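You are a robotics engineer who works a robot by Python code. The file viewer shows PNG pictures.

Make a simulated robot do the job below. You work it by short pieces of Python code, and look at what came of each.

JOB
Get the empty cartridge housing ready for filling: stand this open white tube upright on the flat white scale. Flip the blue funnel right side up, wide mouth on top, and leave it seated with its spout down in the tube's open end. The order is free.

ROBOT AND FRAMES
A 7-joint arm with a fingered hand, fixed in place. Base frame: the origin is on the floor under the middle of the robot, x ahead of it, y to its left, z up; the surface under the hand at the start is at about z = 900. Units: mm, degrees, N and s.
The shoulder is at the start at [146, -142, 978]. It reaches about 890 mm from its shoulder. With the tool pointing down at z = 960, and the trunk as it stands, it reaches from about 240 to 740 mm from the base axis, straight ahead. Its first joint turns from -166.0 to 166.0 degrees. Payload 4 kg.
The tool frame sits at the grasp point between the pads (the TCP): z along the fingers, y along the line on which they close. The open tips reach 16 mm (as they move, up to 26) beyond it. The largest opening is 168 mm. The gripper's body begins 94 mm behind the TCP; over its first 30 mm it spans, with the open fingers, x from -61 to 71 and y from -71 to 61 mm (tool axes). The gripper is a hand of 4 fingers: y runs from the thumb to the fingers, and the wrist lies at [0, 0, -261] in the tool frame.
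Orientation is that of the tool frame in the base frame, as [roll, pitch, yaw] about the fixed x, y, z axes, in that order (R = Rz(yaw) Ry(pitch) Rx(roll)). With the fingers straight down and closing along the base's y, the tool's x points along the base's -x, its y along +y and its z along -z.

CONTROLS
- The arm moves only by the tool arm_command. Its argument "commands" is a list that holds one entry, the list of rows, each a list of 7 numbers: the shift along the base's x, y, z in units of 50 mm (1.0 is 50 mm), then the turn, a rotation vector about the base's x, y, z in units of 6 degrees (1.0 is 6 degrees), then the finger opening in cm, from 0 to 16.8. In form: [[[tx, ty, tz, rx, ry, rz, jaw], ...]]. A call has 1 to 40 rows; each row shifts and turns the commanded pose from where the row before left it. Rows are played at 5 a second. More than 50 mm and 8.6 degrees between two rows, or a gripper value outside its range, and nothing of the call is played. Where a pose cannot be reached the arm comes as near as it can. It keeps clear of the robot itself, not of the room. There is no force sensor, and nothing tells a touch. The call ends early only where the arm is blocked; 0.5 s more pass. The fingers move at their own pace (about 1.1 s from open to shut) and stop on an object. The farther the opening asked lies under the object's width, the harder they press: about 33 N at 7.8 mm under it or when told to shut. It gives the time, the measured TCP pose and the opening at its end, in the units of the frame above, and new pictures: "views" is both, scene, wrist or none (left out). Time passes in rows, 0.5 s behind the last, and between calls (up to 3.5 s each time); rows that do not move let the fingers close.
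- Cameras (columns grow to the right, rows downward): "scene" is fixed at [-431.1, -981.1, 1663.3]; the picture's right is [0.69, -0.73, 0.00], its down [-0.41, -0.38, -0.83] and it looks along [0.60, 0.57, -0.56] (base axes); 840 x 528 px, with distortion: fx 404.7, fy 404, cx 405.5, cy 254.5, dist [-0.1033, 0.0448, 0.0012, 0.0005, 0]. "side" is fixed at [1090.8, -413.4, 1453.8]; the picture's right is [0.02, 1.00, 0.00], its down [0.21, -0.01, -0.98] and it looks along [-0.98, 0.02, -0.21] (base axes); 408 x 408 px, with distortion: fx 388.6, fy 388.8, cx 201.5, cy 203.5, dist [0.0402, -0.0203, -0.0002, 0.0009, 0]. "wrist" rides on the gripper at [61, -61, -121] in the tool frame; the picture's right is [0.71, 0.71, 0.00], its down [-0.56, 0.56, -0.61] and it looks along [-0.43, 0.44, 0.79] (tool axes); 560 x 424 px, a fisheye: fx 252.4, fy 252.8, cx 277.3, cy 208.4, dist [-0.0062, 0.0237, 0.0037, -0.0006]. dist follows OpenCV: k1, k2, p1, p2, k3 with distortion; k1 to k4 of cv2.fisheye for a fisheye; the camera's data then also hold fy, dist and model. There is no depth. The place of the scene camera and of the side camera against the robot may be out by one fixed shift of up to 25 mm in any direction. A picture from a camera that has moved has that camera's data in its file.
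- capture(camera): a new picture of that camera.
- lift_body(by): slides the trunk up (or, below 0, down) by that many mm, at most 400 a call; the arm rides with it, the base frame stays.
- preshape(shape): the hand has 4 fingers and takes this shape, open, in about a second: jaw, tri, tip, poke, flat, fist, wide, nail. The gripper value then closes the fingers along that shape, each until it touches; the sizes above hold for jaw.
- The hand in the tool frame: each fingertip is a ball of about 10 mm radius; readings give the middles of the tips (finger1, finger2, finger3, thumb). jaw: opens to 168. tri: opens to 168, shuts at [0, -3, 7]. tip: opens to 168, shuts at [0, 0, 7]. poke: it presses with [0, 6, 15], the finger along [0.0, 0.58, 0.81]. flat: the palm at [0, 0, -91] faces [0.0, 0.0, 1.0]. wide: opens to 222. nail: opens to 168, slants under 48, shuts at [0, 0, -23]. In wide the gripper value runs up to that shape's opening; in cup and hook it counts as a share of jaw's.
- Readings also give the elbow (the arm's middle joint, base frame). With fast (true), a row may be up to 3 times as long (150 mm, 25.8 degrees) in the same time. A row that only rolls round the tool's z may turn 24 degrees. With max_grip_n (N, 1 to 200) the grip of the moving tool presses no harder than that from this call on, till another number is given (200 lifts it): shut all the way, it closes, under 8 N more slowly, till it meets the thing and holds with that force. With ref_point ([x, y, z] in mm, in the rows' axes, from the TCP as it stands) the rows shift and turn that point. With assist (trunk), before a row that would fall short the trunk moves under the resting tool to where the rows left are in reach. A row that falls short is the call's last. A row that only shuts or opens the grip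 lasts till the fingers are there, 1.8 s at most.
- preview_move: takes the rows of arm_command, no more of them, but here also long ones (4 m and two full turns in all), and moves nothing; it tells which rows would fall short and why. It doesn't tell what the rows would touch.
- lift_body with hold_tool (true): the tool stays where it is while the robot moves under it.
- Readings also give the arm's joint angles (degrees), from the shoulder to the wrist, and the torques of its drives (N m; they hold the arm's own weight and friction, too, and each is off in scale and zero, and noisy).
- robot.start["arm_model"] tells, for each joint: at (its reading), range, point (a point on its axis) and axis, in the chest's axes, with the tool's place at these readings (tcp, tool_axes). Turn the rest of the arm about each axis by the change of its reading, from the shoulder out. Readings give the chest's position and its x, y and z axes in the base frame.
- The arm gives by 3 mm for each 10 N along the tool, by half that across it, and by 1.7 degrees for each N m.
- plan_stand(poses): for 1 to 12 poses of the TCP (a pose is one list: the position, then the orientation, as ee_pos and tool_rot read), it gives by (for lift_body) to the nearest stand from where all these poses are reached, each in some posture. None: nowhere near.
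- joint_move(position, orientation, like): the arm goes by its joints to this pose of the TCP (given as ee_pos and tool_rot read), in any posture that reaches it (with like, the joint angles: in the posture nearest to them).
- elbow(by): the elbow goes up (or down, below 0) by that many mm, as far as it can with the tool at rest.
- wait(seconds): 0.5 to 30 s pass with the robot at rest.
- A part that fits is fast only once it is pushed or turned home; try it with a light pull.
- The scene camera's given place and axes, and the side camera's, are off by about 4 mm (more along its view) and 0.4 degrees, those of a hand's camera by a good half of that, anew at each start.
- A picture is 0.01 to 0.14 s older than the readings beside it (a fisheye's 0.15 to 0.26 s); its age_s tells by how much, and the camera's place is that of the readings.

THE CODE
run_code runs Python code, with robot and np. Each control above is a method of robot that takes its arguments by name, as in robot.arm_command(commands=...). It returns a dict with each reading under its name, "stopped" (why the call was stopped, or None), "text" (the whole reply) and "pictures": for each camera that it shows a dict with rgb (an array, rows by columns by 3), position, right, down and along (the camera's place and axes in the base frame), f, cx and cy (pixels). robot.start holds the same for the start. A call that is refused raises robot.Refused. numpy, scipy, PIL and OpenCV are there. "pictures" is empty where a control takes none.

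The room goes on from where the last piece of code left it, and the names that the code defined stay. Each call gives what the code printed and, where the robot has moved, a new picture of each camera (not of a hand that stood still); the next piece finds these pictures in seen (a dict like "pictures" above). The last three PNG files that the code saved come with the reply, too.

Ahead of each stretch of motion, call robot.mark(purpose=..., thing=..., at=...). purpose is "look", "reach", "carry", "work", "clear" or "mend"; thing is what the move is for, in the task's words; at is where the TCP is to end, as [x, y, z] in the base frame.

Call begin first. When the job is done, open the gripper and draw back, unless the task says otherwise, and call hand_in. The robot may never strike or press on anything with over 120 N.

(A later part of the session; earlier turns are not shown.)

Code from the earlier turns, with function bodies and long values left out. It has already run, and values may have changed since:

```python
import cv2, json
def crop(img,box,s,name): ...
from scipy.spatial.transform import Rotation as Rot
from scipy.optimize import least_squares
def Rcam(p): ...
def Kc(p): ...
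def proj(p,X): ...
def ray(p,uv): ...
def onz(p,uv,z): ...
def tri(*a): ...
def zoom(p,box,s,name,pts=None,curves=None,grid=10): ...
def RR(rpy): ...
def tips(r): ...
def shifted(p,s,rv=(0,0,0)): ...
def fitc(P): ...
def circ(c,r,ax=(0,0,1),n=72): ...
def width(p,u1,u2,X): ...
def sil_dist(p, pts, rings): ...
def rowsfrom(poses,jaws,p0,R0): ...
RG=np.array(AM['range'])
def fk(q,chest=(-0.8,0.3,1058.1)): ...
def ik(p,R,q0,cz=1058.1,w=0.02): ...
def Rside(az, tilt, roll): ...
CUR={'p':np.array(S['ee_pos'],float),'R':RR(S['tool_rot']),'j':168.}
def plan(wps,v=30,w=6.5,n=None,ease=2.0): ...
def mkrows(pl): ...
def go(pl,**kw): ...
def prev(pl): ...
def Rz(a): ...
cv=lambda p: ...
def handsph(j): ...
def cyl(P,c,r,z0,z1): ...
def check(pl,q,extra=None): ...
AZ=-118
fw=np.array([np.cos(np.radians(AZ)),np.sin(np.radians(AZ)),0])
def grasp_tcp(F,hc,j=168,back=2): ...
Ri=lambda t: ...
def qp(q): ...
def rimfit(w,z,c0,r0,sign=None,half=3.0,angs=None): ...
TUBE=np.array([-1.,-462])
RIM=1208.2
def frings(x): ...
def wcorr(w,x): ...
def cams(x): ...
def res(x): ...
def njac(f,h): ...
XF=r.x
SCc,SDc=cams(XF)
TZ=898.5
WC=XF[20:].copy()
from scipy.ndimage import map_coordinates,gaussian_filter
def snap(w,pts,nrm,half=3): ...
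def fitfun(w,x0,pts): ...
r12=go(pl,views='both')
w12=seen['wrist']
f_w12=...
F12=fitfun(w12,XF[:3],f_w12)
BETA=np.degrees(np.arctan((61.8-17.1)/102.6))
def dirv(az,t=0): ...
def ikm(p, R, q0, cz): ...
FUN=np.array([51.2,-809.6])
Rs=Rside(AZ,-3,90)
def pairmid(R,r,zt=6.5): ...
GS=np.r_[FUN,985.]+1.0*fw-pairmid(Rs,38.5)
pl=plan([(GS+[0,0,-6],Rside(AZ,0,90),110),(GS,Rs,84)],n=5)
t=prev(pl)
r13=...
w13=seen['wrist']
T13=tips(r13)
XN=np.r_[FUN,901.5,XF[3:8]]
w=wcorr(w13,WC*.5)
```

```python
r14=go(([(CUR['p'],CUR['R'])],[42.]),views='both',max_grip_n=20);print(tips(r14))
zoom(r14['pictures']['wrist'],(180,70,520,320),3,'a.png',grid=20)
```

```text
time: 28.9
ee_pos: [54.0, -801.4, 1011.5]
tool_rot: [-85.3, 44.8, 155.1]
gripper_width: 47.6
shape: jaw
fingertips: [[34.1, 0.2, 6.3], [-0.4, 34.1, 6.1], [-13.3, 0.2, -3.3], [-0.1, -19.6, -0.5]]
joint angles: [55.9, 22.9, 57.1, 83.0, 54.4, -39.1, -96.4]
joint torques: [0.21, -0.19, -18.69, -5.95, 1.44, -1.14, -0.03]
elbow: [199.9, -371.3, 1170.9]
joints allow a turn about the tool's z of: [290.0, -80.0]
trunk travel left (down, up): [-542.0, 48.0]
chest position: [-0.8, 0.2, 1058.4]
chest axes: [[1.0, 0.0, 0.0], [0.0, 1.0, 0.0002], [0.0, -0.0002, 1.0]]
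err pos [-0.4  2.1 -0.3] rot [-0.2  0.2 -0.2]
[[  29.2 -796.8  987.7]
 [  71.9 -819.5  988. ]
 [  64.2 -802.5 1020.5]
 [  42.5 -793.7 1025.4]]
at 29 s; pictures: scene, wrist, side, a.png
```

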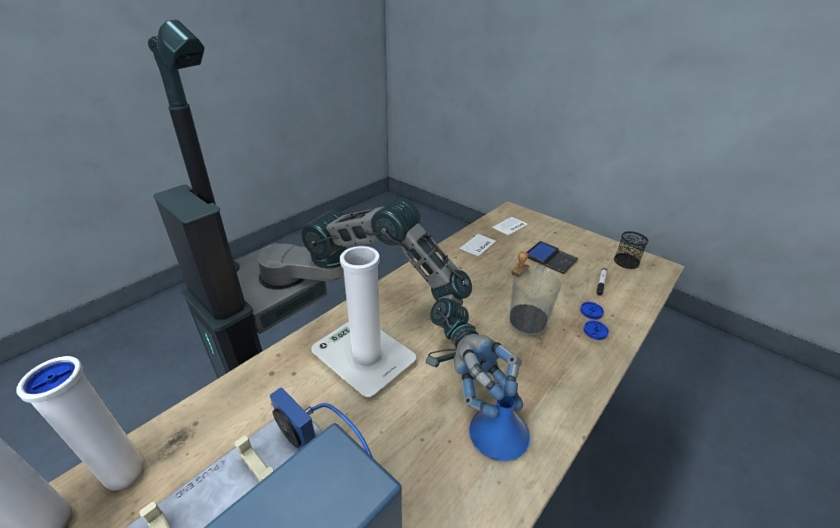

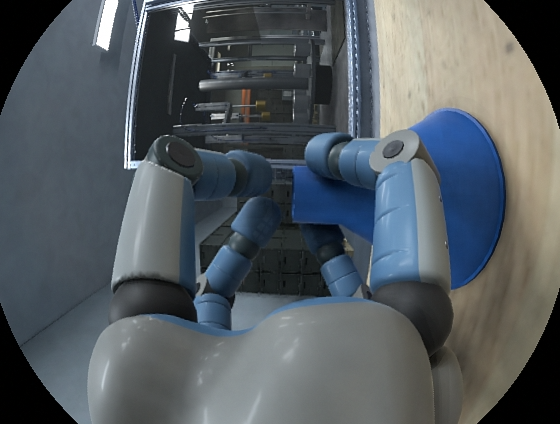

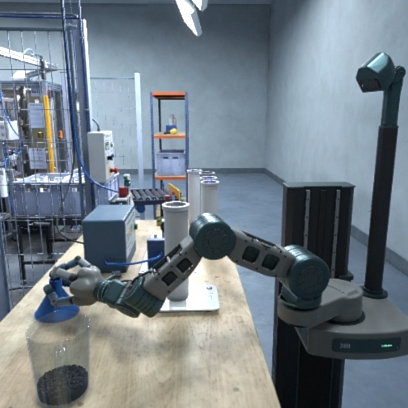

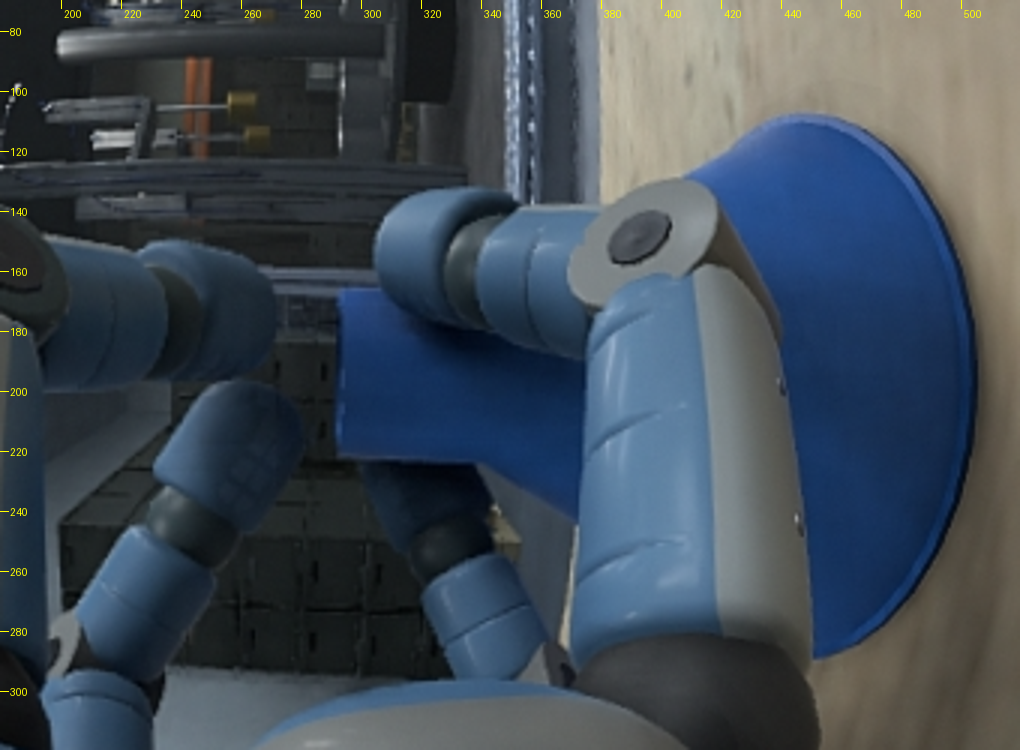

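```python
PIN=np.array([17.05,17.05,6.2])
R14=RR(r14['tool_rot']);p14=np.array(r14['ee_pos'])
FH=np.vstack(frings(np.r_[50.5,-808.3,901.3,62.8,XF[4:8]]));FH=(FH-p14)@R14   # funnel in the tool frame
def at(pin,R,j=42.): return (np.array(pin,float)-R@PIN,R,j)
LAZ=-95
pl=plan([at((54,-803,1012),Rside(AZ,0,90)),at((85,-765,1046),Rside(-113,22,90)),at((150,-690,1052),Rside(-103,58,90)),at((198,-630,1035),Rside(-96,86,90)),at((210,-615,1016),Rside(LAZ,96,90))],v=26,w=6,ease=2.5)
check(pl,r14['joint angles'],FH);t=prev(pl)
```

```text
0 [  55. -802. 1018.] [ 56.  23.  55.  84.  53. -38. -98.] 0.0 tube (135, 108) jug (138, 97) table 52 held: tube 248 table 8 jug 228
1 [  56. -799. 1034.] [  56.   22.   51.   87.   51.  -35. -100.] 0.0 tube (132, 108) jug (137, 103) table 69 held: tube 242 table 21 jug 223
2 [  61. -792. 1048.] [  57.   22.   42.   92.   45.  -29. -106.] 0.0 tube (126, 104) jug (139, 118) table 86 held: tube 228 table 30 jug 210
3 [  67. -784. 1060.] [  58.   21.   35.   95.   39.  -21. -111.] 0.0 tube (122, 100) jug (146, 129) table 103 held: tube 214 table 37 jug 195
4 [  76. -776. 1068.] [  59.   20.   30.   95.   35.  -13. -115.] 0.0 tube (118, 98) jug (146, 144) table 116 held: tube 201 table 42 jug 179
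5 [  84. -768. 1071.] [  60.   19.   26.   95.   31.   -4. -119.] 0.0 tube (115, 97) jug (147, 160) table 124 held: tube 188 table 42 jug 164
6 [  93. -759. 1071.] [  61.   19.   23.   94.   28.    5. -122.] 0.0 tube (113, 96) jug (146, 174) table 129 held: tube 176 table 41 jug 151
7 [ 102. -749. 1071.] [  62.   18.   21.   91.   26.   14. -124.] 0.0 tube (112, 96) jug (139, 188) table 135 held: tube 165 table 42 jug 139
8 [ 112. -740. 1071.] [  63.   17.   21.   88.   24.   23. -126.] 0.0 tube (113, 100) jug (128, 201) table 140 held: tube 156 table 43 jug 127
9 [ 123. -730. 1070.] [  64.   16.   21.   84.   23.   32. -128.] 0.0 tube (114, 107) jug (118, 213) table 140 held: tube 148 table 46 jug 117
10 [ 134. -719. 1070.] [  65.   15.   22.   79.   22.   41. -130.] 0.0 tube (116, 115) jug (109, 224) table 141 held: tube 141 table 50 jug 109
11 [ 144. -709. 1070.] [  66.   14.   23.   73.   21.   51. -131.] 0.0 tube (119, 118) jug (103, 233) table 143 held: tube 135 table 56 jug 104
12 [ 154. -698. 1069.] [  67.   12.   26.   66.   22.   60. -133.] 0.0 tube (123, 120) jug (98, 239) table 143 held: tube 130 table 61 jug 101
13 [ 165. -687. 1065.] [  68.   10.   30.   59.   25.   69. -137.] 0.0 tube (127, 119) jug (93, 240) table 141 held: tube 127 table 65 jug 101
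14 [ 176. -675. 1059.] [  70.    5.   37.   47.   38.   79. -150.] 0.5 tube (133, 105) jug (88, 238) table 136 held: tube 125 table 68 jug 104
15 [ 186. -664. 1052.] [  71.    6.   38.   47.   28.   84. -143.] 5.4 tube (139, 98) jug (85, 234) table 131 held: tube 125 table 70 jug 109
16 [ 195. -654. 1043.] [  66.   17.   47.   32.   -8.   97. -114.] 0.1 tube (145, 76) jug (75, 224) table 125 held: tube 125 table 72 jug 113
17 [ 202. -646. 1032.] [  76.    1.   56.   16.    1.  108. -119.] 0.3 tube (149, 57) jug (62, 210) table 114 held: tube 127 table 72 jug 108
18 [ 207. -641. 1023.] [  78.   -0.   58.   15.    4.  110. -121.] 4.1 tube (150, 57) jug (56, 200) table 104 held: tube 129 table 70 jug 106
19 [ 208. -640. 1020.] [  77.   -1.   59.   15.    5.  111. -122.] 5.4 tube (151, 57) jug (54, 196) table 100 held: tube 129 table 69 jug 105
20 rows: would fall short: row 16, 17, 18, 19 (row 16: the arm can't take that pose from this posture; short by 14.0 mm and 6.0 degrees; no clear posture reaches the last pose from here; it does with the tool turned by [-10.0, 11.0, 1.0] degrees about the base axes; with assist the robot looks for a place from which the rows are in reach)
fingertips at the last pose, as now bent (base frame): [[186.0, -612.0, 1016.0], [234.0, -617.0, 1016.0], [216.0, -649.0, 1022.0], [192.0, -652.0, 1018.0]]
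at 29 s; pictures: scene, wrist, side
```

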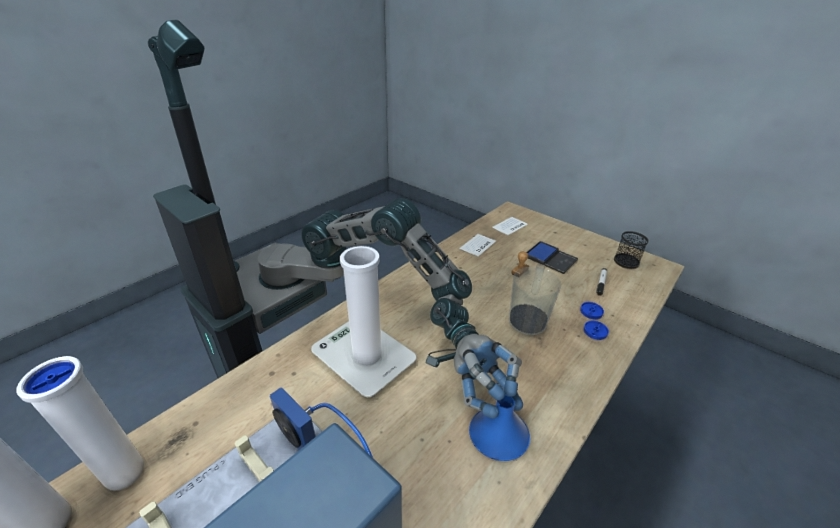

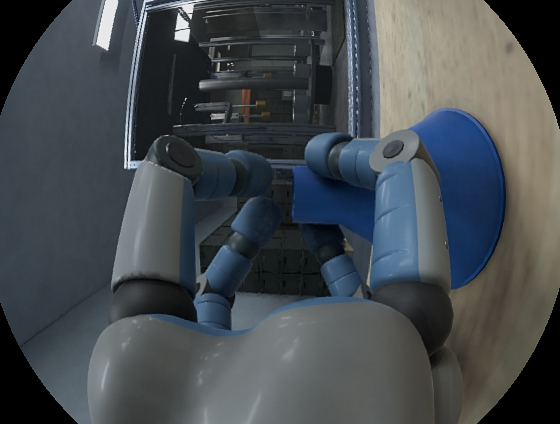

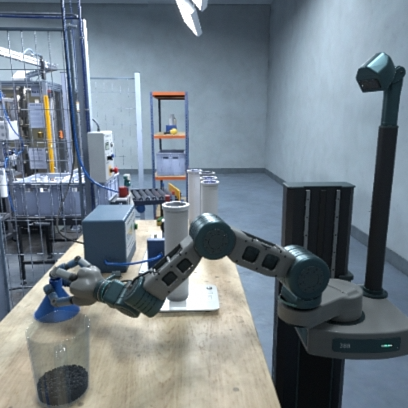

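```python
robot.mark(purpose='carry',thing='blue funnel',at=[218,-622,930])
r15=robot.lift_body(by=47);print(r15['text'])
CUR['p']=CUR['p']+[0,0,47]
CZ=r15['chest position'][2]
_fk=fk
def check(pl,q,extra=None):
    q=np.array(q,float);ch=(-.8,.3,CZ)
    for i,((p,R),j) in enumerate(zip(*pl)):
        q,e=ik(p,R,q,CZ);P=fk(q,ch)[2];H=handsph(j)
        X=H[:,:3]@R.T+p;rad=H[:,3]
        A=np.array([P[5],P[4]]+[P[3]+(P[4]-P[3])*t for t in(0,.33,.66)]+[P[2]+(P[3]-P[2])*t for t in(0,.33,.66)]);ar=np.array([62,58,68,48,48,70,50,50])
        f=lambda c,r,z0,z1:(round((cyl(X,c,r,z0,z1)-rad).min()),round((cyl(A,c,r,z0,z1)-ar).min()))
        s=''
        if extra is not None:
            E=extra@R.T+p; s=f'held: tube {cyl(E,TUBE,39,917,RIM).min():.0f} table {E[:,2].min()-TZ:.0f} jug {cyl(E,np.array([387,-686]),65,899,1050).min():.0f}'
        print(i,p.round(),q.round(),round(e,1),'tube',f(TUBE,39,917,RIM),'jug',f(np.array([387,-686]),65,899,1050),'table',round((X[:,2]-rad).min()-TZ),s)
TZ=900.;LAZ=-92
pl=plan([at((85,-765,1042),Rside(-112,18,90)),at((160,-680,1040),Rside(-100,50,90)),at((210,-615,1020),Rside(-93,74,90)),at((220,-598,1000),Rside(LAZ,84,90))],v=26,w=6,ease=2.5)
check(pl,r15['joint angles'],FH);t=prev(pl)
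```

```text
time: 30.1
ee_pos: [53.8, -803.1, 1057.8]
tool_rot: [-85.3, 44.8, 155.1]
gripper_width: 45.8
shape: jaw
fingertips: [[34.1, 0.2, 6.3], [-0.4, 34.1, 6.1], [-11.1, 0.6, -3.1], [-0.5, -19.4, -0.2]]
joint angles: [57.2, 21.2, 57.0, 83.4, 55.0, -38.9, -96.0]
joint torques: [0.49, -0.29, -18.76, -5.47, 1.36, -1.04, -0.03]
elbow: [197.3, -373.5, 1218.3]
trunk travel left (down, up): [-589.0, 1.0]
chest position: [-0.3, -0.0, 1103.7]
chest axes: [[1.0, 0.0, 0.0], [0.0, 1.0, 0.0002], [0.0, -0.0002, 1.0]]
0 [  56. -802. 1060.] [ 57.  21.  55.  85.  53. -38. -97.] 0.0 tube (135, 107) jug (138, 102) table 93 held: tube 247 table 48 jug 226
1 [  60. -796. 1062.] [  58.   21.   50.   90.   50.  -35. -100.] 0.0 tube (130, 104) jug (140, 117) table 97 held: tube 236 table 46 jug 216
2 [  67. -787. 1064.] [  59.   20.   43.   95.   44.  -31. -104.] 0.0 tube (123, 99) jug (145, 127) table 103 held: tube 221 table 43 jug 200
3 [  76. -777. 1066.] [  60.   19.   37.   99.   38.  -25. -108.] 0.0 tube (117, 95) jug (145, 140) table 109 held: tube 205 table 41 jug 183
4 [  85. -766. 1067.] [  60.   18.   31.  102.   33.  -18. -112.] 0.0 tube (111, 92) jug (144, 155) table 115 held: tube 191 table 38 jug 167
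5 [  96. -754. 1067.] [  61.   18.   27.  103.   29.  -11. -116.] 0.0 tube (107, 90) jug (142, 169) table 119 held: tube 177 table 36 jug 152
6 [ 108. -742. 1066.] [  62.   17.   23.  104.   25.   -3. -119.] 0.0 tube (104, 90) jug (134, 182) table 124 held: tube 164 table 35 jug 137
7 [ 121. -730. 1065.] [  63.   16.   20.  103.   22.    4. -121.] 0.0 tube (103, 91) jug (121, 194) table 128 held: tube 154 table 35 jug 123
8 [ 135. -717. 1063.] [  63.   16.   18.  102.   20.   13. -123.] 0.0 tube (102, 95) jug (110, 205) table 131 held: tube 145 table 35 jug 112
9 [ 148. -704. 1062.] [  64.   15.   17.  100.   17.   21. -125.] 0.0 tube (103, 101) jug (100, 214) table 130 held: tube 138 table 36 jug 103
10 [ 161. -691. 1060.] [  64.   14.   17.   97.   15.   29. -126.] 0.0 tube (105, 109) jug (93, 222) table 130 held: tube 133 table 38 jug 99
11 [ 174. -677. 1056.] [  65.   13.   18.   94.   14.   37. -127.] 0.0 tube (109, 121) jug (88, 225) table 127 held: tube 129 table 40 jug 99
12 [ 187. -662. 1050.] [  65.   12.   19.   90.   13.   44. -127.] 0.0 tube (113, 132) jug (85, 224) table 122 held: tube 127 table 40 jug 103
13 [ 199. -648. 1042.] [  65.   11.   21.   87.   11.   51. -127.] 0.0 tube (118, 137) jug (73, 220) table 116 held: tube 127 table 40 jug 110
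14 [ 209. -637. 1033.] [  66.   11.   24.   83.    8.   58. -126.] 0.0 tube (124, 138) jug (58, 214) table 109 held: tube 127 table 40 jug 105
15 [ 215. -628. 1021.] [  67.   10.   27.   78.    7.   64. -125.] 0.0 tube (131, 136) jug (46, 203) table 99 held: tube 129 table 37 jug 102
16 [ 218. -623. 1012.] [  67.   10.   30.   75.    5.   68. -124.] 0.0 tube (134, 131) jug (41, 193) table 91 held: tube 129 table 34 jug 101
17 [ 219. -621. 1009.] [  67.    9.   31.   74.    4.   69. -124.] 0.0 tube (136, 130) jug (40, 190) table 88 held: tube 129 table 33 jug 101
18 rows: every row is in reach
fingertips at the last pose, as now bent (base frame): [[195.0, -596.0, 1000.0], [243.0, -597.0, 1000.0], [226.0, -627.0, 1013.0], [205.0, -632.0, 1010.0]]
at 30 s; pictures: scene, wrist, side
```

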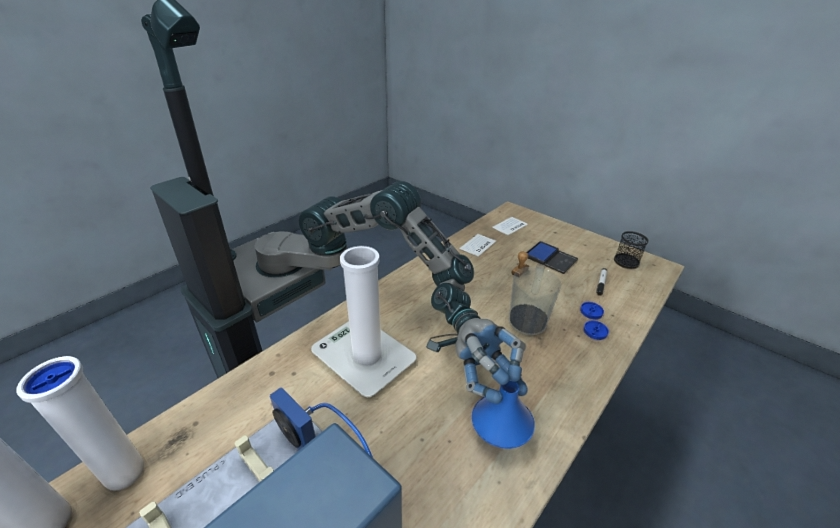

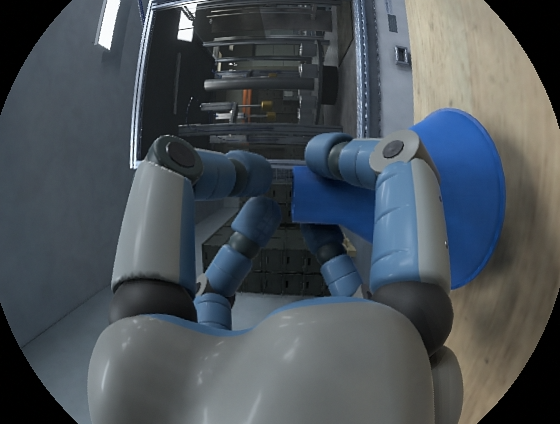

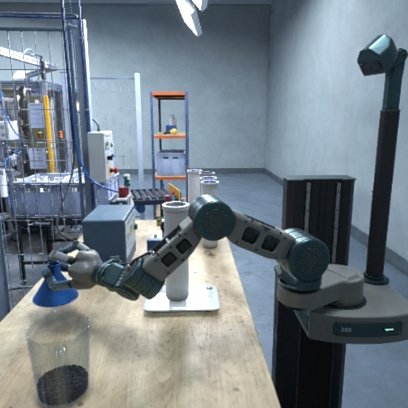

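```python
pl=plan([at((85,-765,1042),Rside(-112,18,90)),at((152,-680,1040),Rside(-100,50,90)),at((198,-617,1020),Rside(-93,74,90)),at((206,-602,1000),Rside(LAZ,84,90))],v=26,w=6,ease=2.5)
t=prev(pl)
if 'every row is in reach' in t:
    r16=go(pl,views='both');print(tips(r16))
```

```text
18 rows: every row is in reach
fingertips at the last pose, as now bent (base frame): [[181.0, -600.0, 1000.0], [229.0, -601.0, 1000.0], [212.0, -632.0, 1013.0], [191.0, -636.0, 1010.0]]
time: 34.2
ee_pos: [204.2, -625.3, 1007.7]
tool_rot: [-175.4, 4.3, 133.2]
gripper_width: 46.6
shape: jaw
fingertips: [[34.1, 0.2, 6.3], [-0.4, 34.1, 6.1], [-11.9, -0.6, -3.4], [-0.5, -19.4, -0.2]]
joint angles: [68.5, 9.8, 30.6, 75.5, 4.2, 67.8, -125.3]
joint torques: [0.17, 0.01, -16.17, -6.89, -0.09, -0.1, -0.01]
elbow: [155.1, -313.6, 1314.2]
joints allow a turn about the tool's z of: [300.0, -50.0]
trunk travel left (down, up): [-589.0, 1.0]
chest position: [-0.4, -0.2, 1103.7]
chest axes: [[1.0, 0.0, 0.0001], [0.0, 1.0, 0.0003], [-0.0001, -0.0003, 1.0]]
err pos [-1.  0. -1.] rot [-0.3  0.2  0. ]
[[ 181.  -601.1  998.9]
 [ 229.3 -603.1  998.9]
 [ 211.9 -634.  1012. ]
 [ 190.4 -638.8 1009.5]]
at 34 s; pictures: scene, wrist, side
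```

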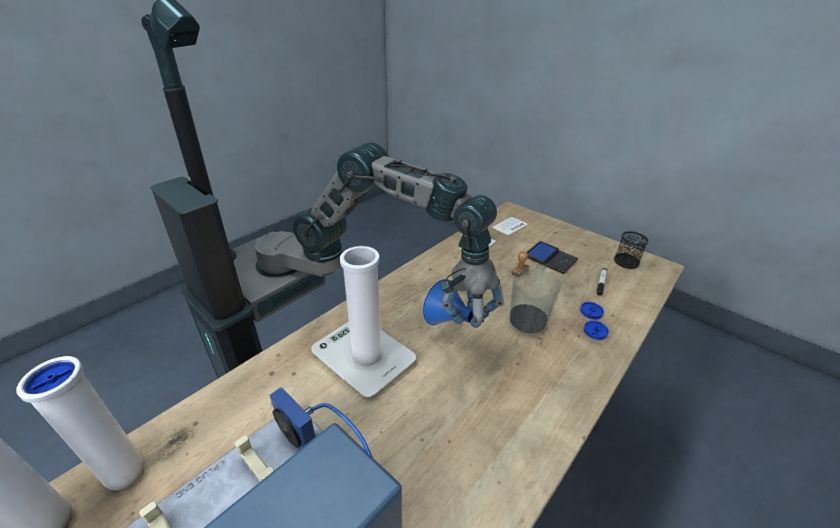

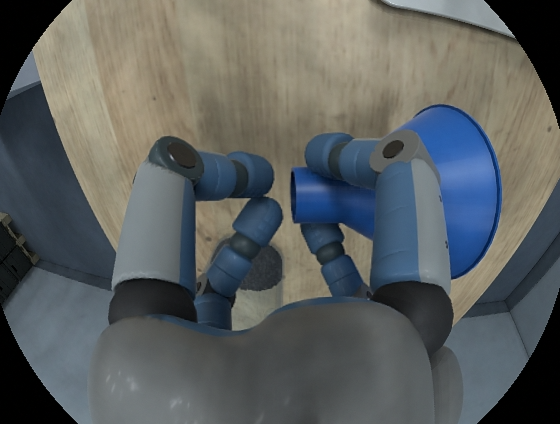

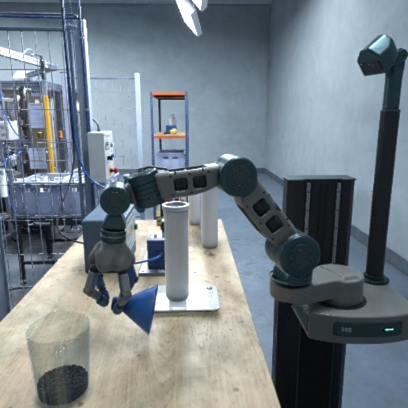

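```python
w16=seen['wrist']
pl=plan([at((206,-600,966),Rside(LAZ,92,90)),at((205.5,-607,944),Rside(LAZ,95,90)),at((205,-612,925),Rside(LAZ,96,90))],v=12,w=5,ease=2.5)
check(pl,r16['joint angles']);t=prev(pl)
if 'every row is in reach' in t:
    r17=go(pl,views='both');print(tips(r17))
    zoom(seen['scene'] if False else r17['pictures']['scene'],(400,260,540,380),7,'a.png')
```

```text
0 [ 205. -625. 1006.] [  69.   10.   32.   74.    4.   69. -125.] 0.0 tube (130, 119) jug (53, 193) table 86 
1 [ 205. -625. 1000.] [  69.   10.   33.   72.    3.   70. -124.] 0.0 tube (132, 115) jug (53, 186) table 80 
2 [ 205. -624.  989.] [  70.    9.   36.   70.    1.   72. -123.] 0.0 tube (135, 110) jug (53, 176) table 70 
3 [ 205. -624.  978.] [  70.    9.   39.   67.   -0.   74. -122.] 0.0 tube (137, 101) jug (53, 165) table 60 
4 [ 205. -625.  968.] [  71.    9.   42.   64.   -2.   76. -121.] 0.0 tube (138, 92) jug (53, 155) table 48 
5 [ 205. -628.  957.] [  71.    9.   45.   61.   -4.   78. -119.] 0.0 tube (140, 82) jug (53, 145) table 37 
6 [ 205. -632.  947.] [  72.    9.   49.   57.   -5.   79. -118.] 0.0 tube (143, 72) jug (54, 136) table 27 
7 [ 204. -635.  937.] [  72.    9.   51.   55.   -6.   79. -118.] 0.0 tube (144, 67) jug (54, 128) table 16 
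8 [ 204. -636.  931.] [  72.    9.   52.   54.   -6.   79. -117.] 0.0 tube (145, 65) jug (54, 123) table 10 
9 [ 204. -637.  929.] [  72.    9.   53.   54.   -6.   79. -117.] 0.0 tube (145, 64) jug (55, 121) table 8 
10 rows: every row is in reach
fingertips at the last pose, as now bent (base frame): [[180.0, -610.0, 925.0], [228.0, -612.0, 925.0], [212.0, -644.0, 931.0], [189.0, -648.0, 927.0]]
time: 36.6
ee_pos: [202.6, -634.4, 927.7]
tool_rot: [175.6, -4.1, 133.1]
gripper_width: 47.2
shape: jaw
fingertips: [[34.1, 0.2, 6.3], [-0.4, 34.1, 6.1], [-10.6, -0.6, -4.1], [0.3, -17.6, -0.8]]
joint angles: [72.0, 8.8, 51.8, 55.4, -6.3, 78.5, -117.7]
joint torques: [0.14, -0.29, -18.8, -5.87, 0.0, 0.14, -0.02]
elbow: [148.6, -383.8, 1236.5]
joints allow a turn about the tool's z of: [290.0, -100.0]
trunk travel left (down, up): [-589.0, 1.0]
chest position: [-0.3, -0.0, 1103.7]
chest axes: [[1.0, 0.0, 0.0], [0.0, 1.0, 0.0002], [0.0, -0.0002, 1.0]]
err pos [-1.5  2.2 -0.9] rot [ 0.  -0.2 -0.1]
[[ 179.6 -608.8  923.9]
 [ 227.9 -611.   924.2]
 [ 209.4 -643.   931. ]
 [ 189.5 -646.2  927.2]]
at 37 s; pictures: scene, wrist, side, a.png
```

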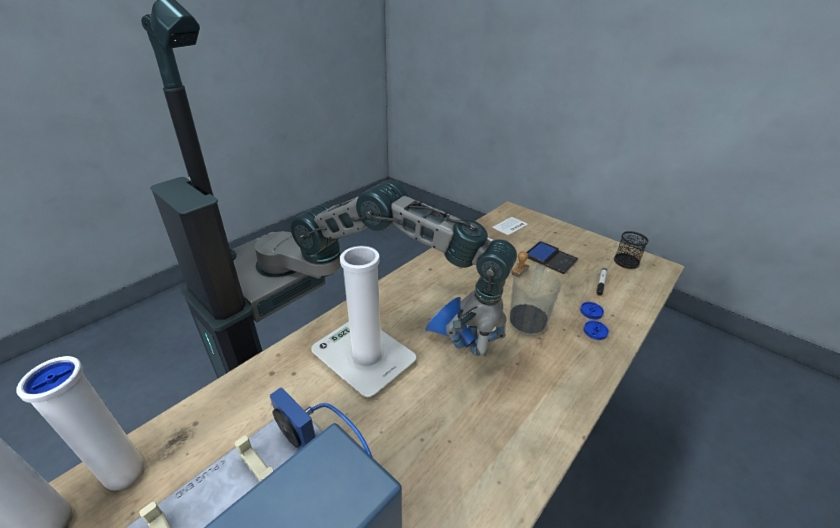

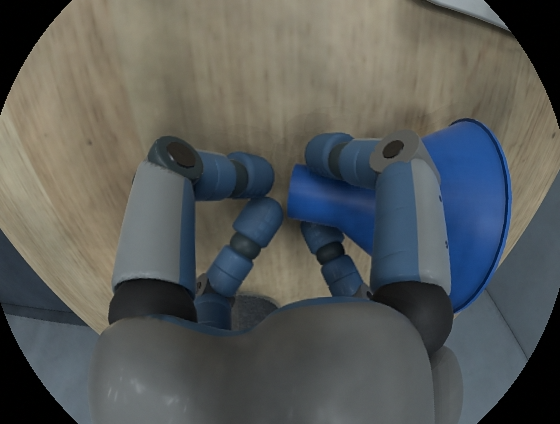

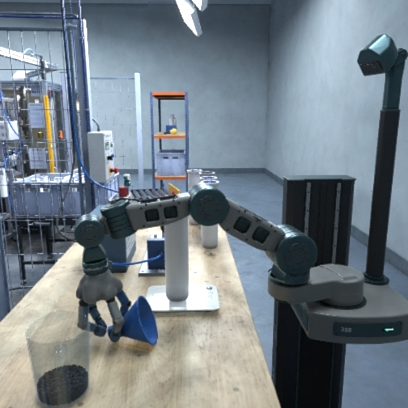

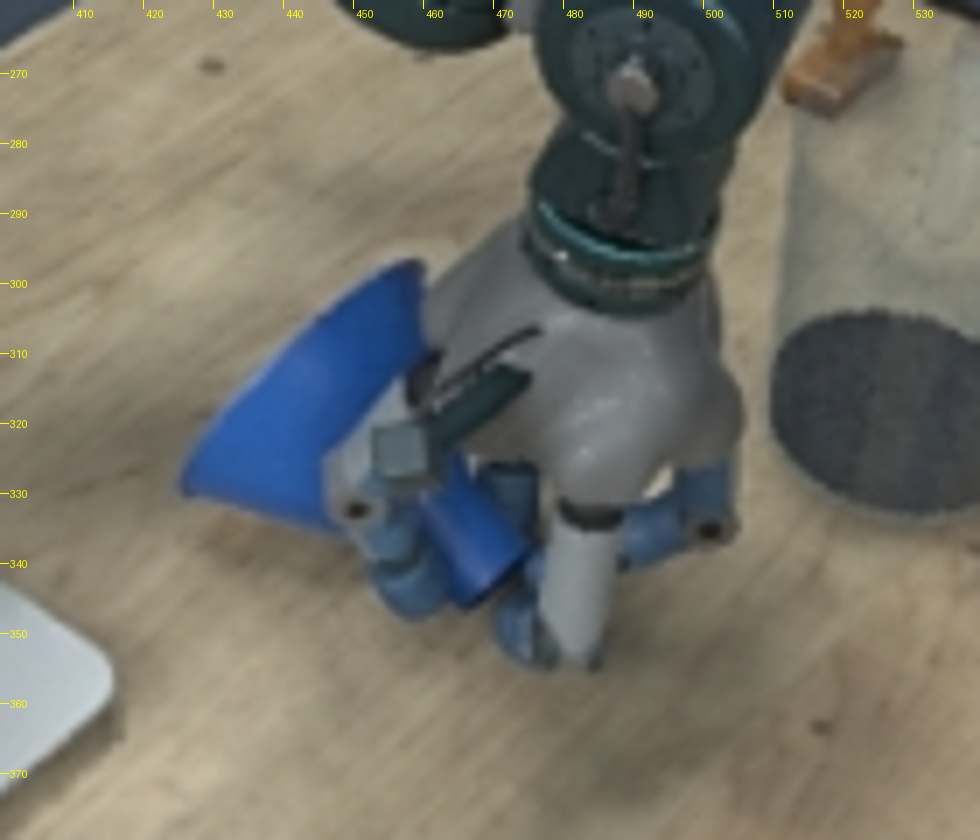

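```python
robot.mark(purpose='clear',thing='blue funnel',at=[204,-625,1010])
r18=go(([(CUR['p'],CUR['R'])],[105.]),views='both');print(tips(r18))
```

```text
time: 37.8
ee_pos: [202.9, -634.6, 928.0]
tool_rot: [175.7, -4.0, 133.1]
gripper_width: 104.9
shape: jaw
fingertips: [[62.1, 0.7, 7.7], [-0.3, 62.2, 6.7], [-61.3, 0.0, 6.2], [-0.2, -62.4, 7.3]]
joint angles: [72.0, 8.8, 51.6, 55.8, -6.2, 78.2, -117.9]
joint torques: [0.13, 0.0, -18.43, -6.29, -0.04, 0.24, -0.01]
elbow: [144.6, -382.3, 1239.5]
joints allow a turn about the tool's z of: [290.0, -100.0]
trunk travel left (down, up): [-589.0, 1.0]
chest position: [-0.3, -0.0, 1103.7]
chest axes: [[1.0, 0.0, 0.0], [0.0, 1.0, 0.0002], [0.0, -0.0002, 1.0]]
err pos [-1.2  2.  -0.6] rot [-0.1 -0.2 -0.1]
[[ 161.1 -588.1  924.7]
 [ 248.7 -592.   926. ]
 [ 244.7 -678.6  917.6]
 [ 157.4 -676.3  916.1]]
at 38 s; pictures: scene, wrist, side
```

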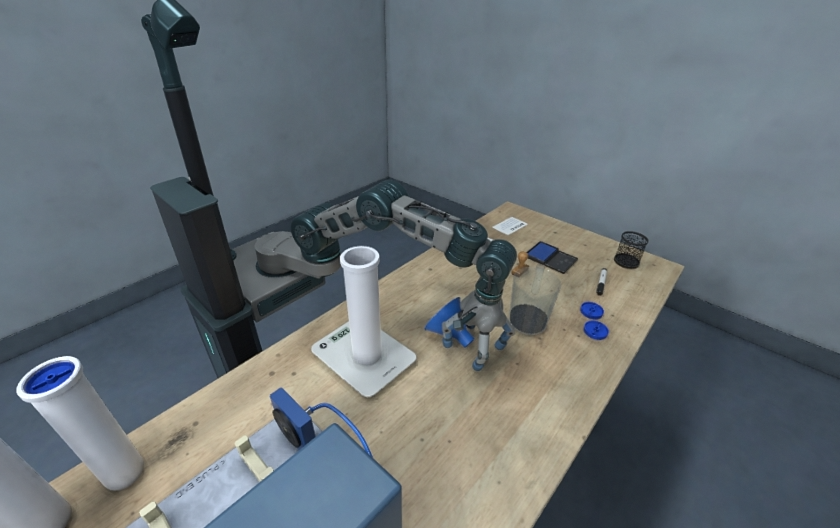

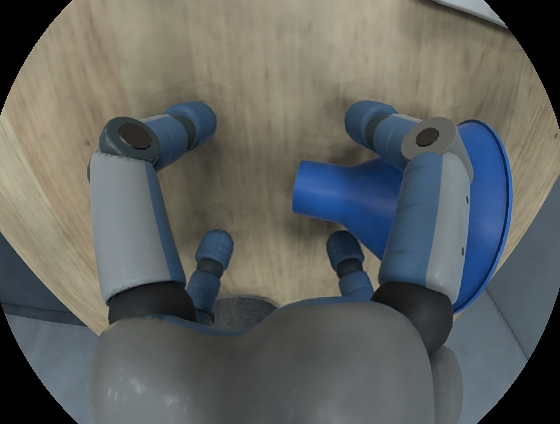

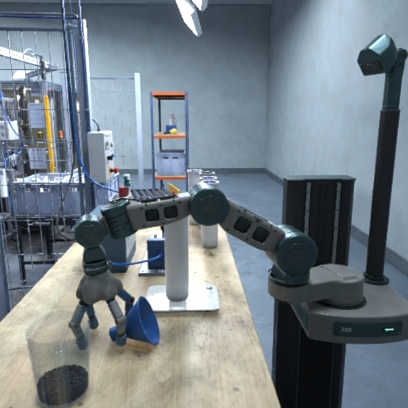

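```python
w18=seen['wrist'];sc18=seen['scene'];sd18=seen['side']
def lrings(x):
    M=np.array(x[:3]);u=dirv(x[3],x[4])
    return [circ(M,62.8,u),circ(M+2*u,62,u),circ(M+73.3*u,17.8,u),circ(M+102.6*u,17.1,u)]
XL=[206,-529,957.4,-92,24]
zoom(w18,(280,105,530,325),4,'a.png',curves=[proj(wcorr(w18,WC*.5),c) for c in lrings(XL)],grid=20)
zoom(sc18,(415,285,495,360),10,'b.png',curves=[proj(SCc,c) for c in lrings(XL)])
zoom(sd18,(105,285,175,355),11,'c.png',curves=[proj(SDc,c) for c in lrings(XL)])
```

```text
at 38 s; pictures: a.png, b.png, c.png
```

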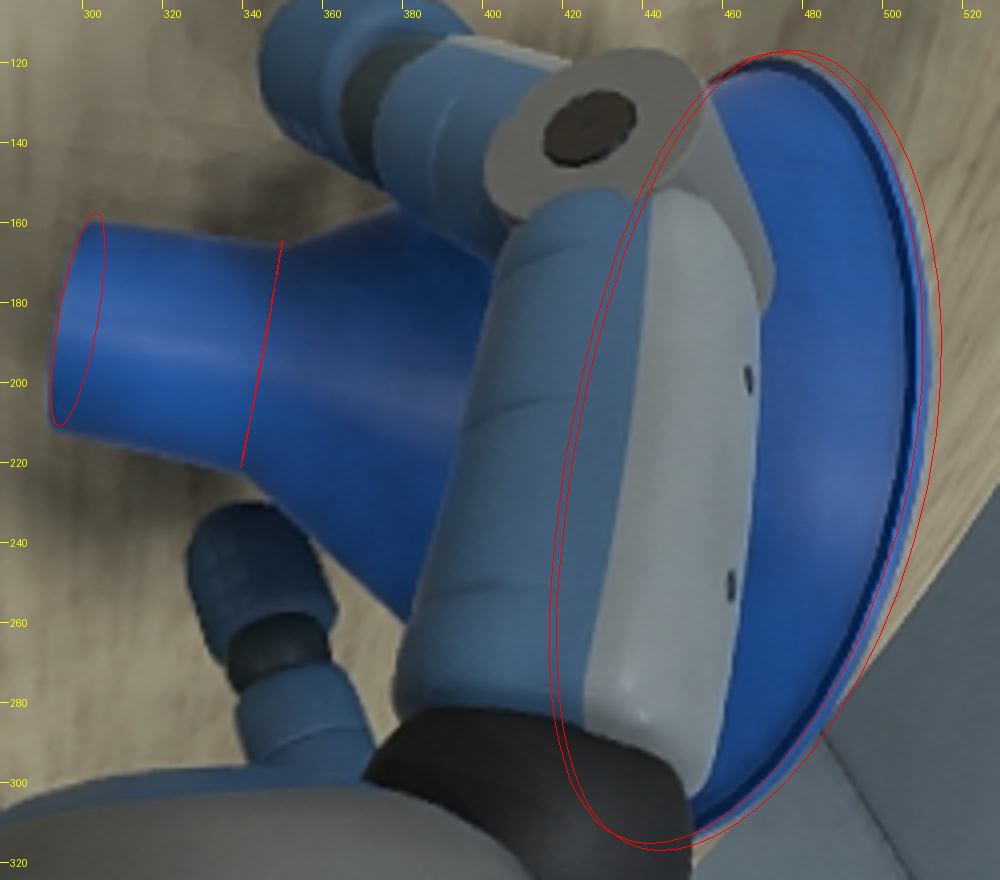

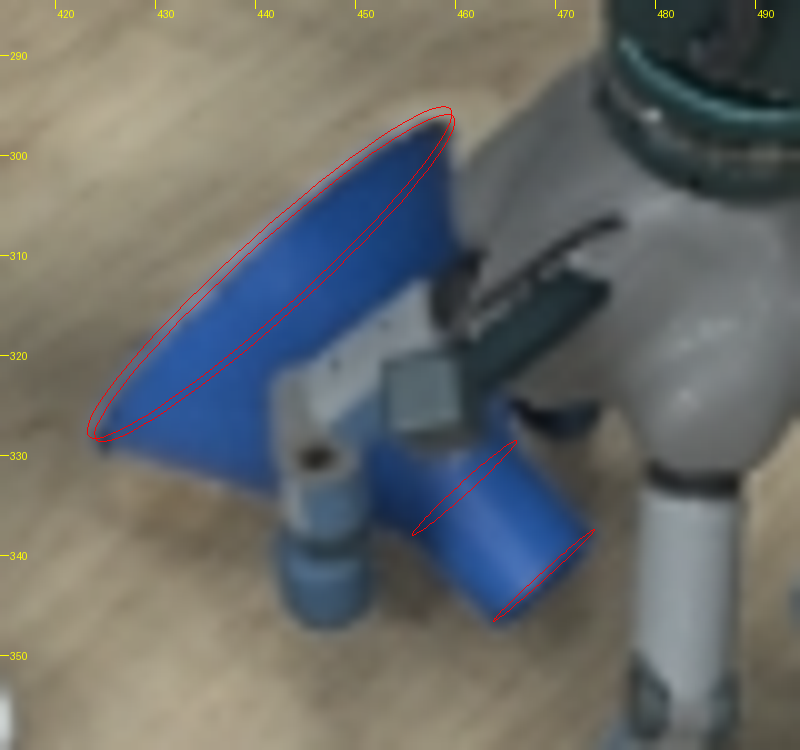

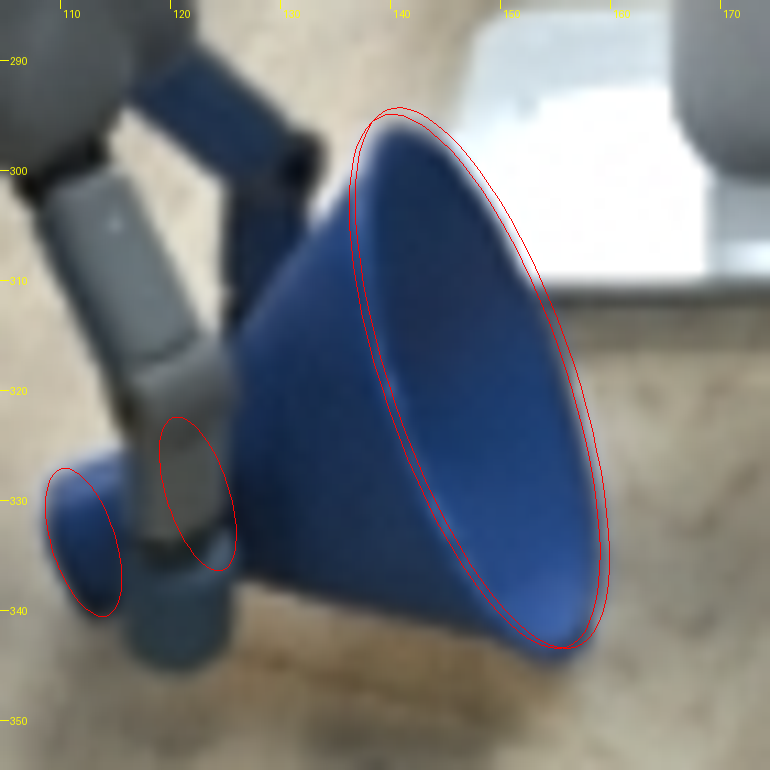

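```python
XL=[206.5,-530.5,956.2,-92,24]
def fsurf(x):
    M=np.array(x[:3]);u=dirv(x[3],x[4]);L=[circ(M,62.8,u,90)]
    for z in np.arange(4,103,4): L.append(circ(M+z*u,max(61.8-.6*z,17.5),u,48))
    return np.vstack(L)
from scipy.spatial import cKDTree
def fclear(pl,x):
    kd=cKDTree(fsurf(x));out=[]
    for (p,R),j in zip(*pl):
        H=handsph(j);X=H[:,:3]@R.T+p;out.append(round((kd.query(X)[0]-H[:,3]).min()))
    return out
def rimgrasp(x,th,below,depth,j=168):
    M=np.array(x[:3]);u=dirv(x[3],x[4]);dn=dirv(x[3],x[4]+90);R=Rside(x[3],th,90)
    return M+depth*u+below*dn-pairmid(R,(j+17.5)/2,7),R
G2,R2=rimgrasp(XL,30,43,9);print(G2)
PRE2=G2-42*dirv(-92,24)
pl=plan([((204,-634,965),Rside(-92,95,90),130),((205,-612,1030),Rside(-92,86,90),168),((206,-555,1058),Rside(-92,66,90),168),((207,-505,1035),Rside(-92,44,90),168),(PRE2,R2,168)],v=24,w=6.5,ease=2.5)
check(pl,r18['joint angles']);print(fclear(pl,XL));print(np.round(pl[1]));t=prev(pl)
print(fclear(([(G2,R2)],[168]),XL))
```

```text
[ 205.9 -548.   973.6]
0 [ 204. -637.  934.] [  72.    9.   52.   54.   -7.   80. -117.] 0.0 tube (145, 64) jug (55, 125) table 11 
1 [ 204. -636.  948.] [  72.    9.   51.   54.   -7.   81. -117.] 0.0 tube (145, 67) jug (55, 136) table 25 
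2 [ 204. -633.  970.] [  72.    9.   47.   55.   -6.   82. -117.] 0.0 tube (142, 75) jug (54, 155) table 47 
3 [ 204. -628.  994.] [  71.    9.   41.   61.   -2.   79. -121.] 0.0 tube (133, 96) jug (51, 178) table 74 
4 [ 205. -620. 1017.] [  70.    9.   34.   67.    2.   77. -123.] 0.0 tube (123, 117) jug (46, 201) table 97 
5 [ 205. -609. 1033.] [  68.   10.   27.   75.    4.   72. -125.] 0.0 tube (113, 130) jug (42, 219) table 108 
6 [ 205. -593. 1045.] [  66.   11.   17.   88.    6.   63. -126.] 0.0 tube (98, 139) jug (45, 239) table 113 
7 [ 206. -573. 1054.] [  63.   13.    8.  101.    8.   54. -126.] 0.0 tube (80, 135) jug (53, 259) table 116 
8 [ 206. -555. 1058.] [  61.   13.   -1.  112.   10.   45. -126.] 0.0 tube (68, 131) jug (64, 276) table 113 
9 [ 206. -536. 1055.] [  59.   14.   -8.  123.   12.   35. -125.] 0.0 tube (63, 132) jug (76, 291) table 105 
10 [ 207. -519. 1049.] [  56.   15.  -15.  134.   14.   25. -124.] 0.0 tube (64, 140) jug (88, 305) table 93 
11 [ 207. -507. 1040.] [  53.   15.  -19.  144.   16.   14. -121.] 0.0 tube (70, 152) jug (98, 316) table 79 
12 [ 207. -505. 1028.] [  39.   40.  -14.  147.   10.   -1. -126.] 0.0 tube (74, 164) jug (101, 319) table 63 
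13 [ 207. -506. 1010.] [  26.   60.   -3.  147.    5.  -19. -130.] 0.0 tube (77, 173) jug (101, 318) table 40 
14 [ 207. -509.  995.] [  22.   67.    4.  147.    4.  -30. -131.] 0.0 tube (78, 178) jug (101, 317) table 24 
15 [ 207. -510.  991.] [  21.   68.    6.  147.    3.  -33. -131.] 0.0 tube (78, 179) jug (101, 317) table 19 
[7, 6, 8, 10, 11, 19, 28, 40, 50, 57, 63, 64, 53, 38, 28, 25]
[108. 118. 133. 145. 158. 168. 168. 168. 168. 168. 168. 168. 168. 168. 168. 168.]
16 rows: every row is in reach
fingertips at the last pose, as now bent (base frame): [[163.0, -491.0, 949.0], [251.0, -494.0, 949.0], [249.0, -537.0, 1026.0], [162.0, -535.0, 1025.0]]
[0]
at 38 s; pictures: scene, wrist, side
```

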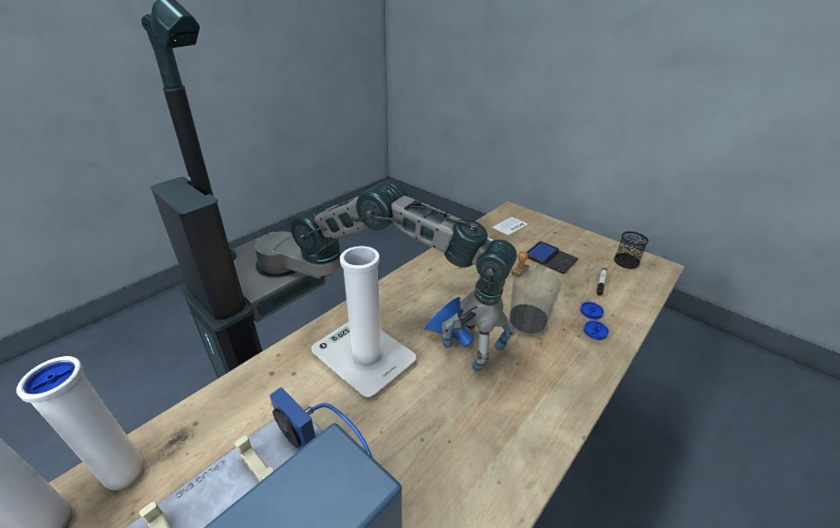

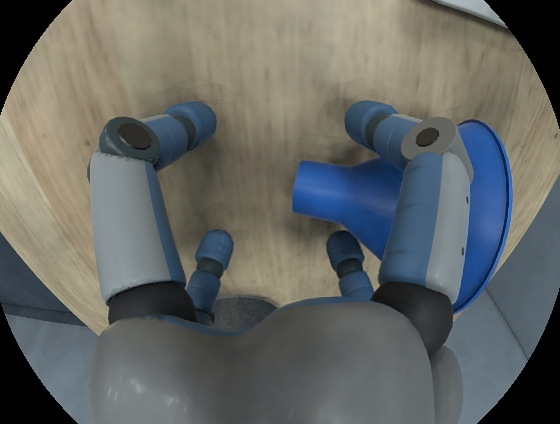

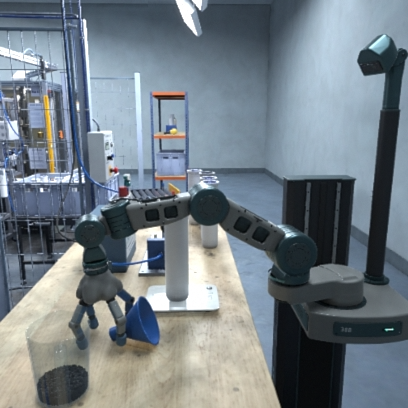

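```python
PRE2=G2-34*dirv(-92,22)
pl=plan([((204,-639,965),Rside(-92,95,90),130),((205,-617,1026),Rside(-92,86,90),168),((206,-566,1048),Rside(-92,66,90),168),((207,-522,1026),Rside(-92,44,90),168),(PRE2,R2,168)],v=22,w=6,ease=2.5)
print(fclear(pl,XL));t=prev(pl)
if 'every row is in reach' in t:
    robot.mark(purpose='reach',thing='blue funnel',at=[float(v) for v in G2.round(1)])
    r19=go(pl,views='both');print(tips(r19))
```

```text
[7, 8, 11, 13, 12, 15, 18, 25, 32, 37, 42, 44, 42, 35, 25, 20, 18]
17 rows: every row is in reach
fingertips at the last pose, as now bent (base frame): [[163.0, -498.0, 945.0], [251.0, -501.0, 945.0], [249.0, -544.0, 1022.0], [161.0, -541.0, 1021.0]]
time: 41.7
ee_pos: [205.8, -515.4, 986.2]
tool_rot: [-128.9, 37.9, 151.8]
gripper_width: 167.7
shape: jaw
fingertips: [[93.8, -0.1, 7.3], [0.2, 94.5, 7.6], [-93.6, -0.3, 6.7], [-0.3, -92.8, 7.5]]
joint angles: [23.8, 64.4, 7.1, 147.9, 3.9, -35.2, -131.0]
joint torques: [0.01, 0.26, -9.22, -5.04, 0.14, -1.15, 0.01]
elbow: [213.0, -134.0, 1359.8]
joints allow a turn about the tool's z of: [300.0, -40.0]
trunk travel left (down, up): [-589.0, 1.0]
chest position: [-0.3, 0.2, 1104.1]
chest axes: [[1.0, 0.0, 0.0], [0.0, 1.0, 0.0], [0.0, 0.0, 1.0]]
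err pos [-1.2  1.  -0.1] rot [-0.3  0.   0.2]
[[ 140.3 -486.8  925. ]
 [ 273.3 -491.   924.3]
 [ 270.5 -556.2 1040.6]
 [ 139.2 -552.4 1039.7]]
at 42 s; pictures: scene, wrist, side
```

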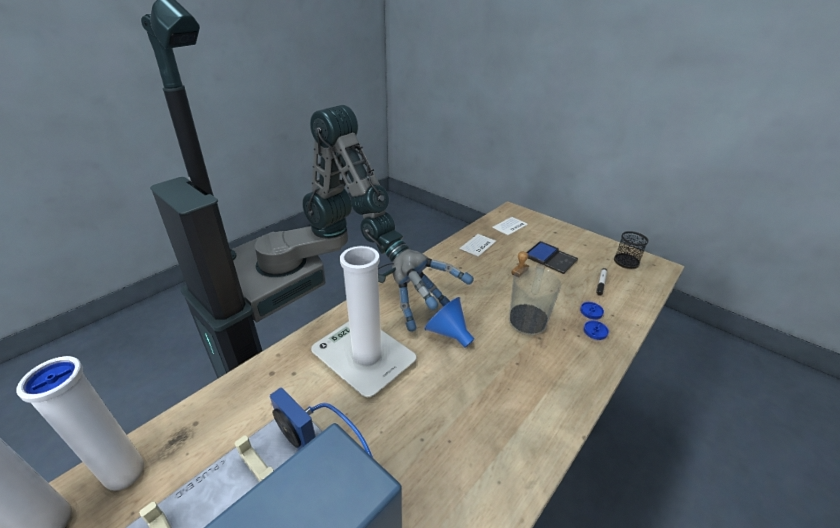

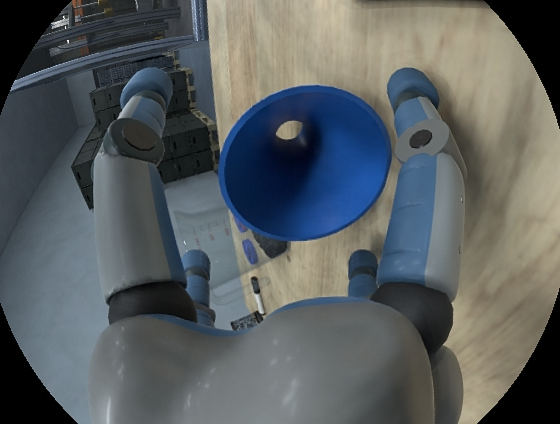

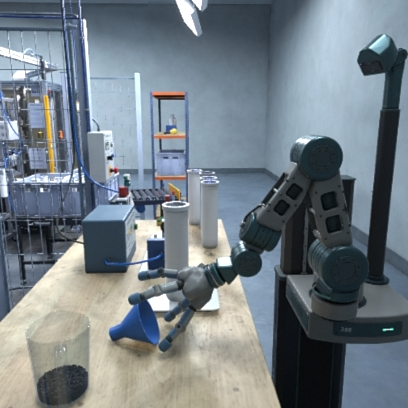

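```python
w19=seen['wrist'];sc19=seen['scene'];sd19=seen['side']
def bluecontour(w,seed,n=40,thr=None):
    im=w['rgb'].astype(float);b=(im[...,2]-im[...,0])/(im[...,2]+im[...,0]+8)
    m=(gaussian_filter(b,.6)>(thr or .36)).astype(np.uint8)
    k,lab=cv2.connectedComponents(m);m=(lab==lab[seed[1],seed[0]]).astype(np.uint8)
    c=max(cv2.findContours(m,cv2.RETR_EXTERNAL,cv2.CHAIN_APPROX_NONE)[0],key=len)[:,0].astype(float)
    return c[::max(1,len(c)//n)]
c19=bluecontour(w19,(340,170));cc=c19.mean(0);c19=c19+.6*(c19-cc)/np.linalg.norm(c19-cc,axis=1)[:,None]
for k in(0,.5):
    w=wcorr(w19,WC*k)
    f=lambda x:np.r_[sil_dist(w,c19,[circ(x[:3],x[5],dirv(x[3],x[4])),circ(x[:3]+2*dirv(x[3],x[4]),x[5],dirv(x[3],x[4]))]),(x[5]-62.3)/.3,(x[4]-24)/.5]
    r=least_squares(f,np.r_[XL,62.3],jac=njac(f,[.2]*6),loss='soft_l1');print(k,r.x,r.fun.std())
XL2=r.x
zoom(w19,(200,60,440,290),4,'a.png',curves=[proj(w,c) for c in lrings(XL2)],pts=c19,grid=20)
```

```text
0 [ 207.1 -528.5  953.3  -92.7   23.    62.3] 0.5624208714933677
0.5 [ 207.7 -529.4  954.6  -92.6   23.    62.3] 0.5723229406602747
at 42 s; pictures: a.png
```

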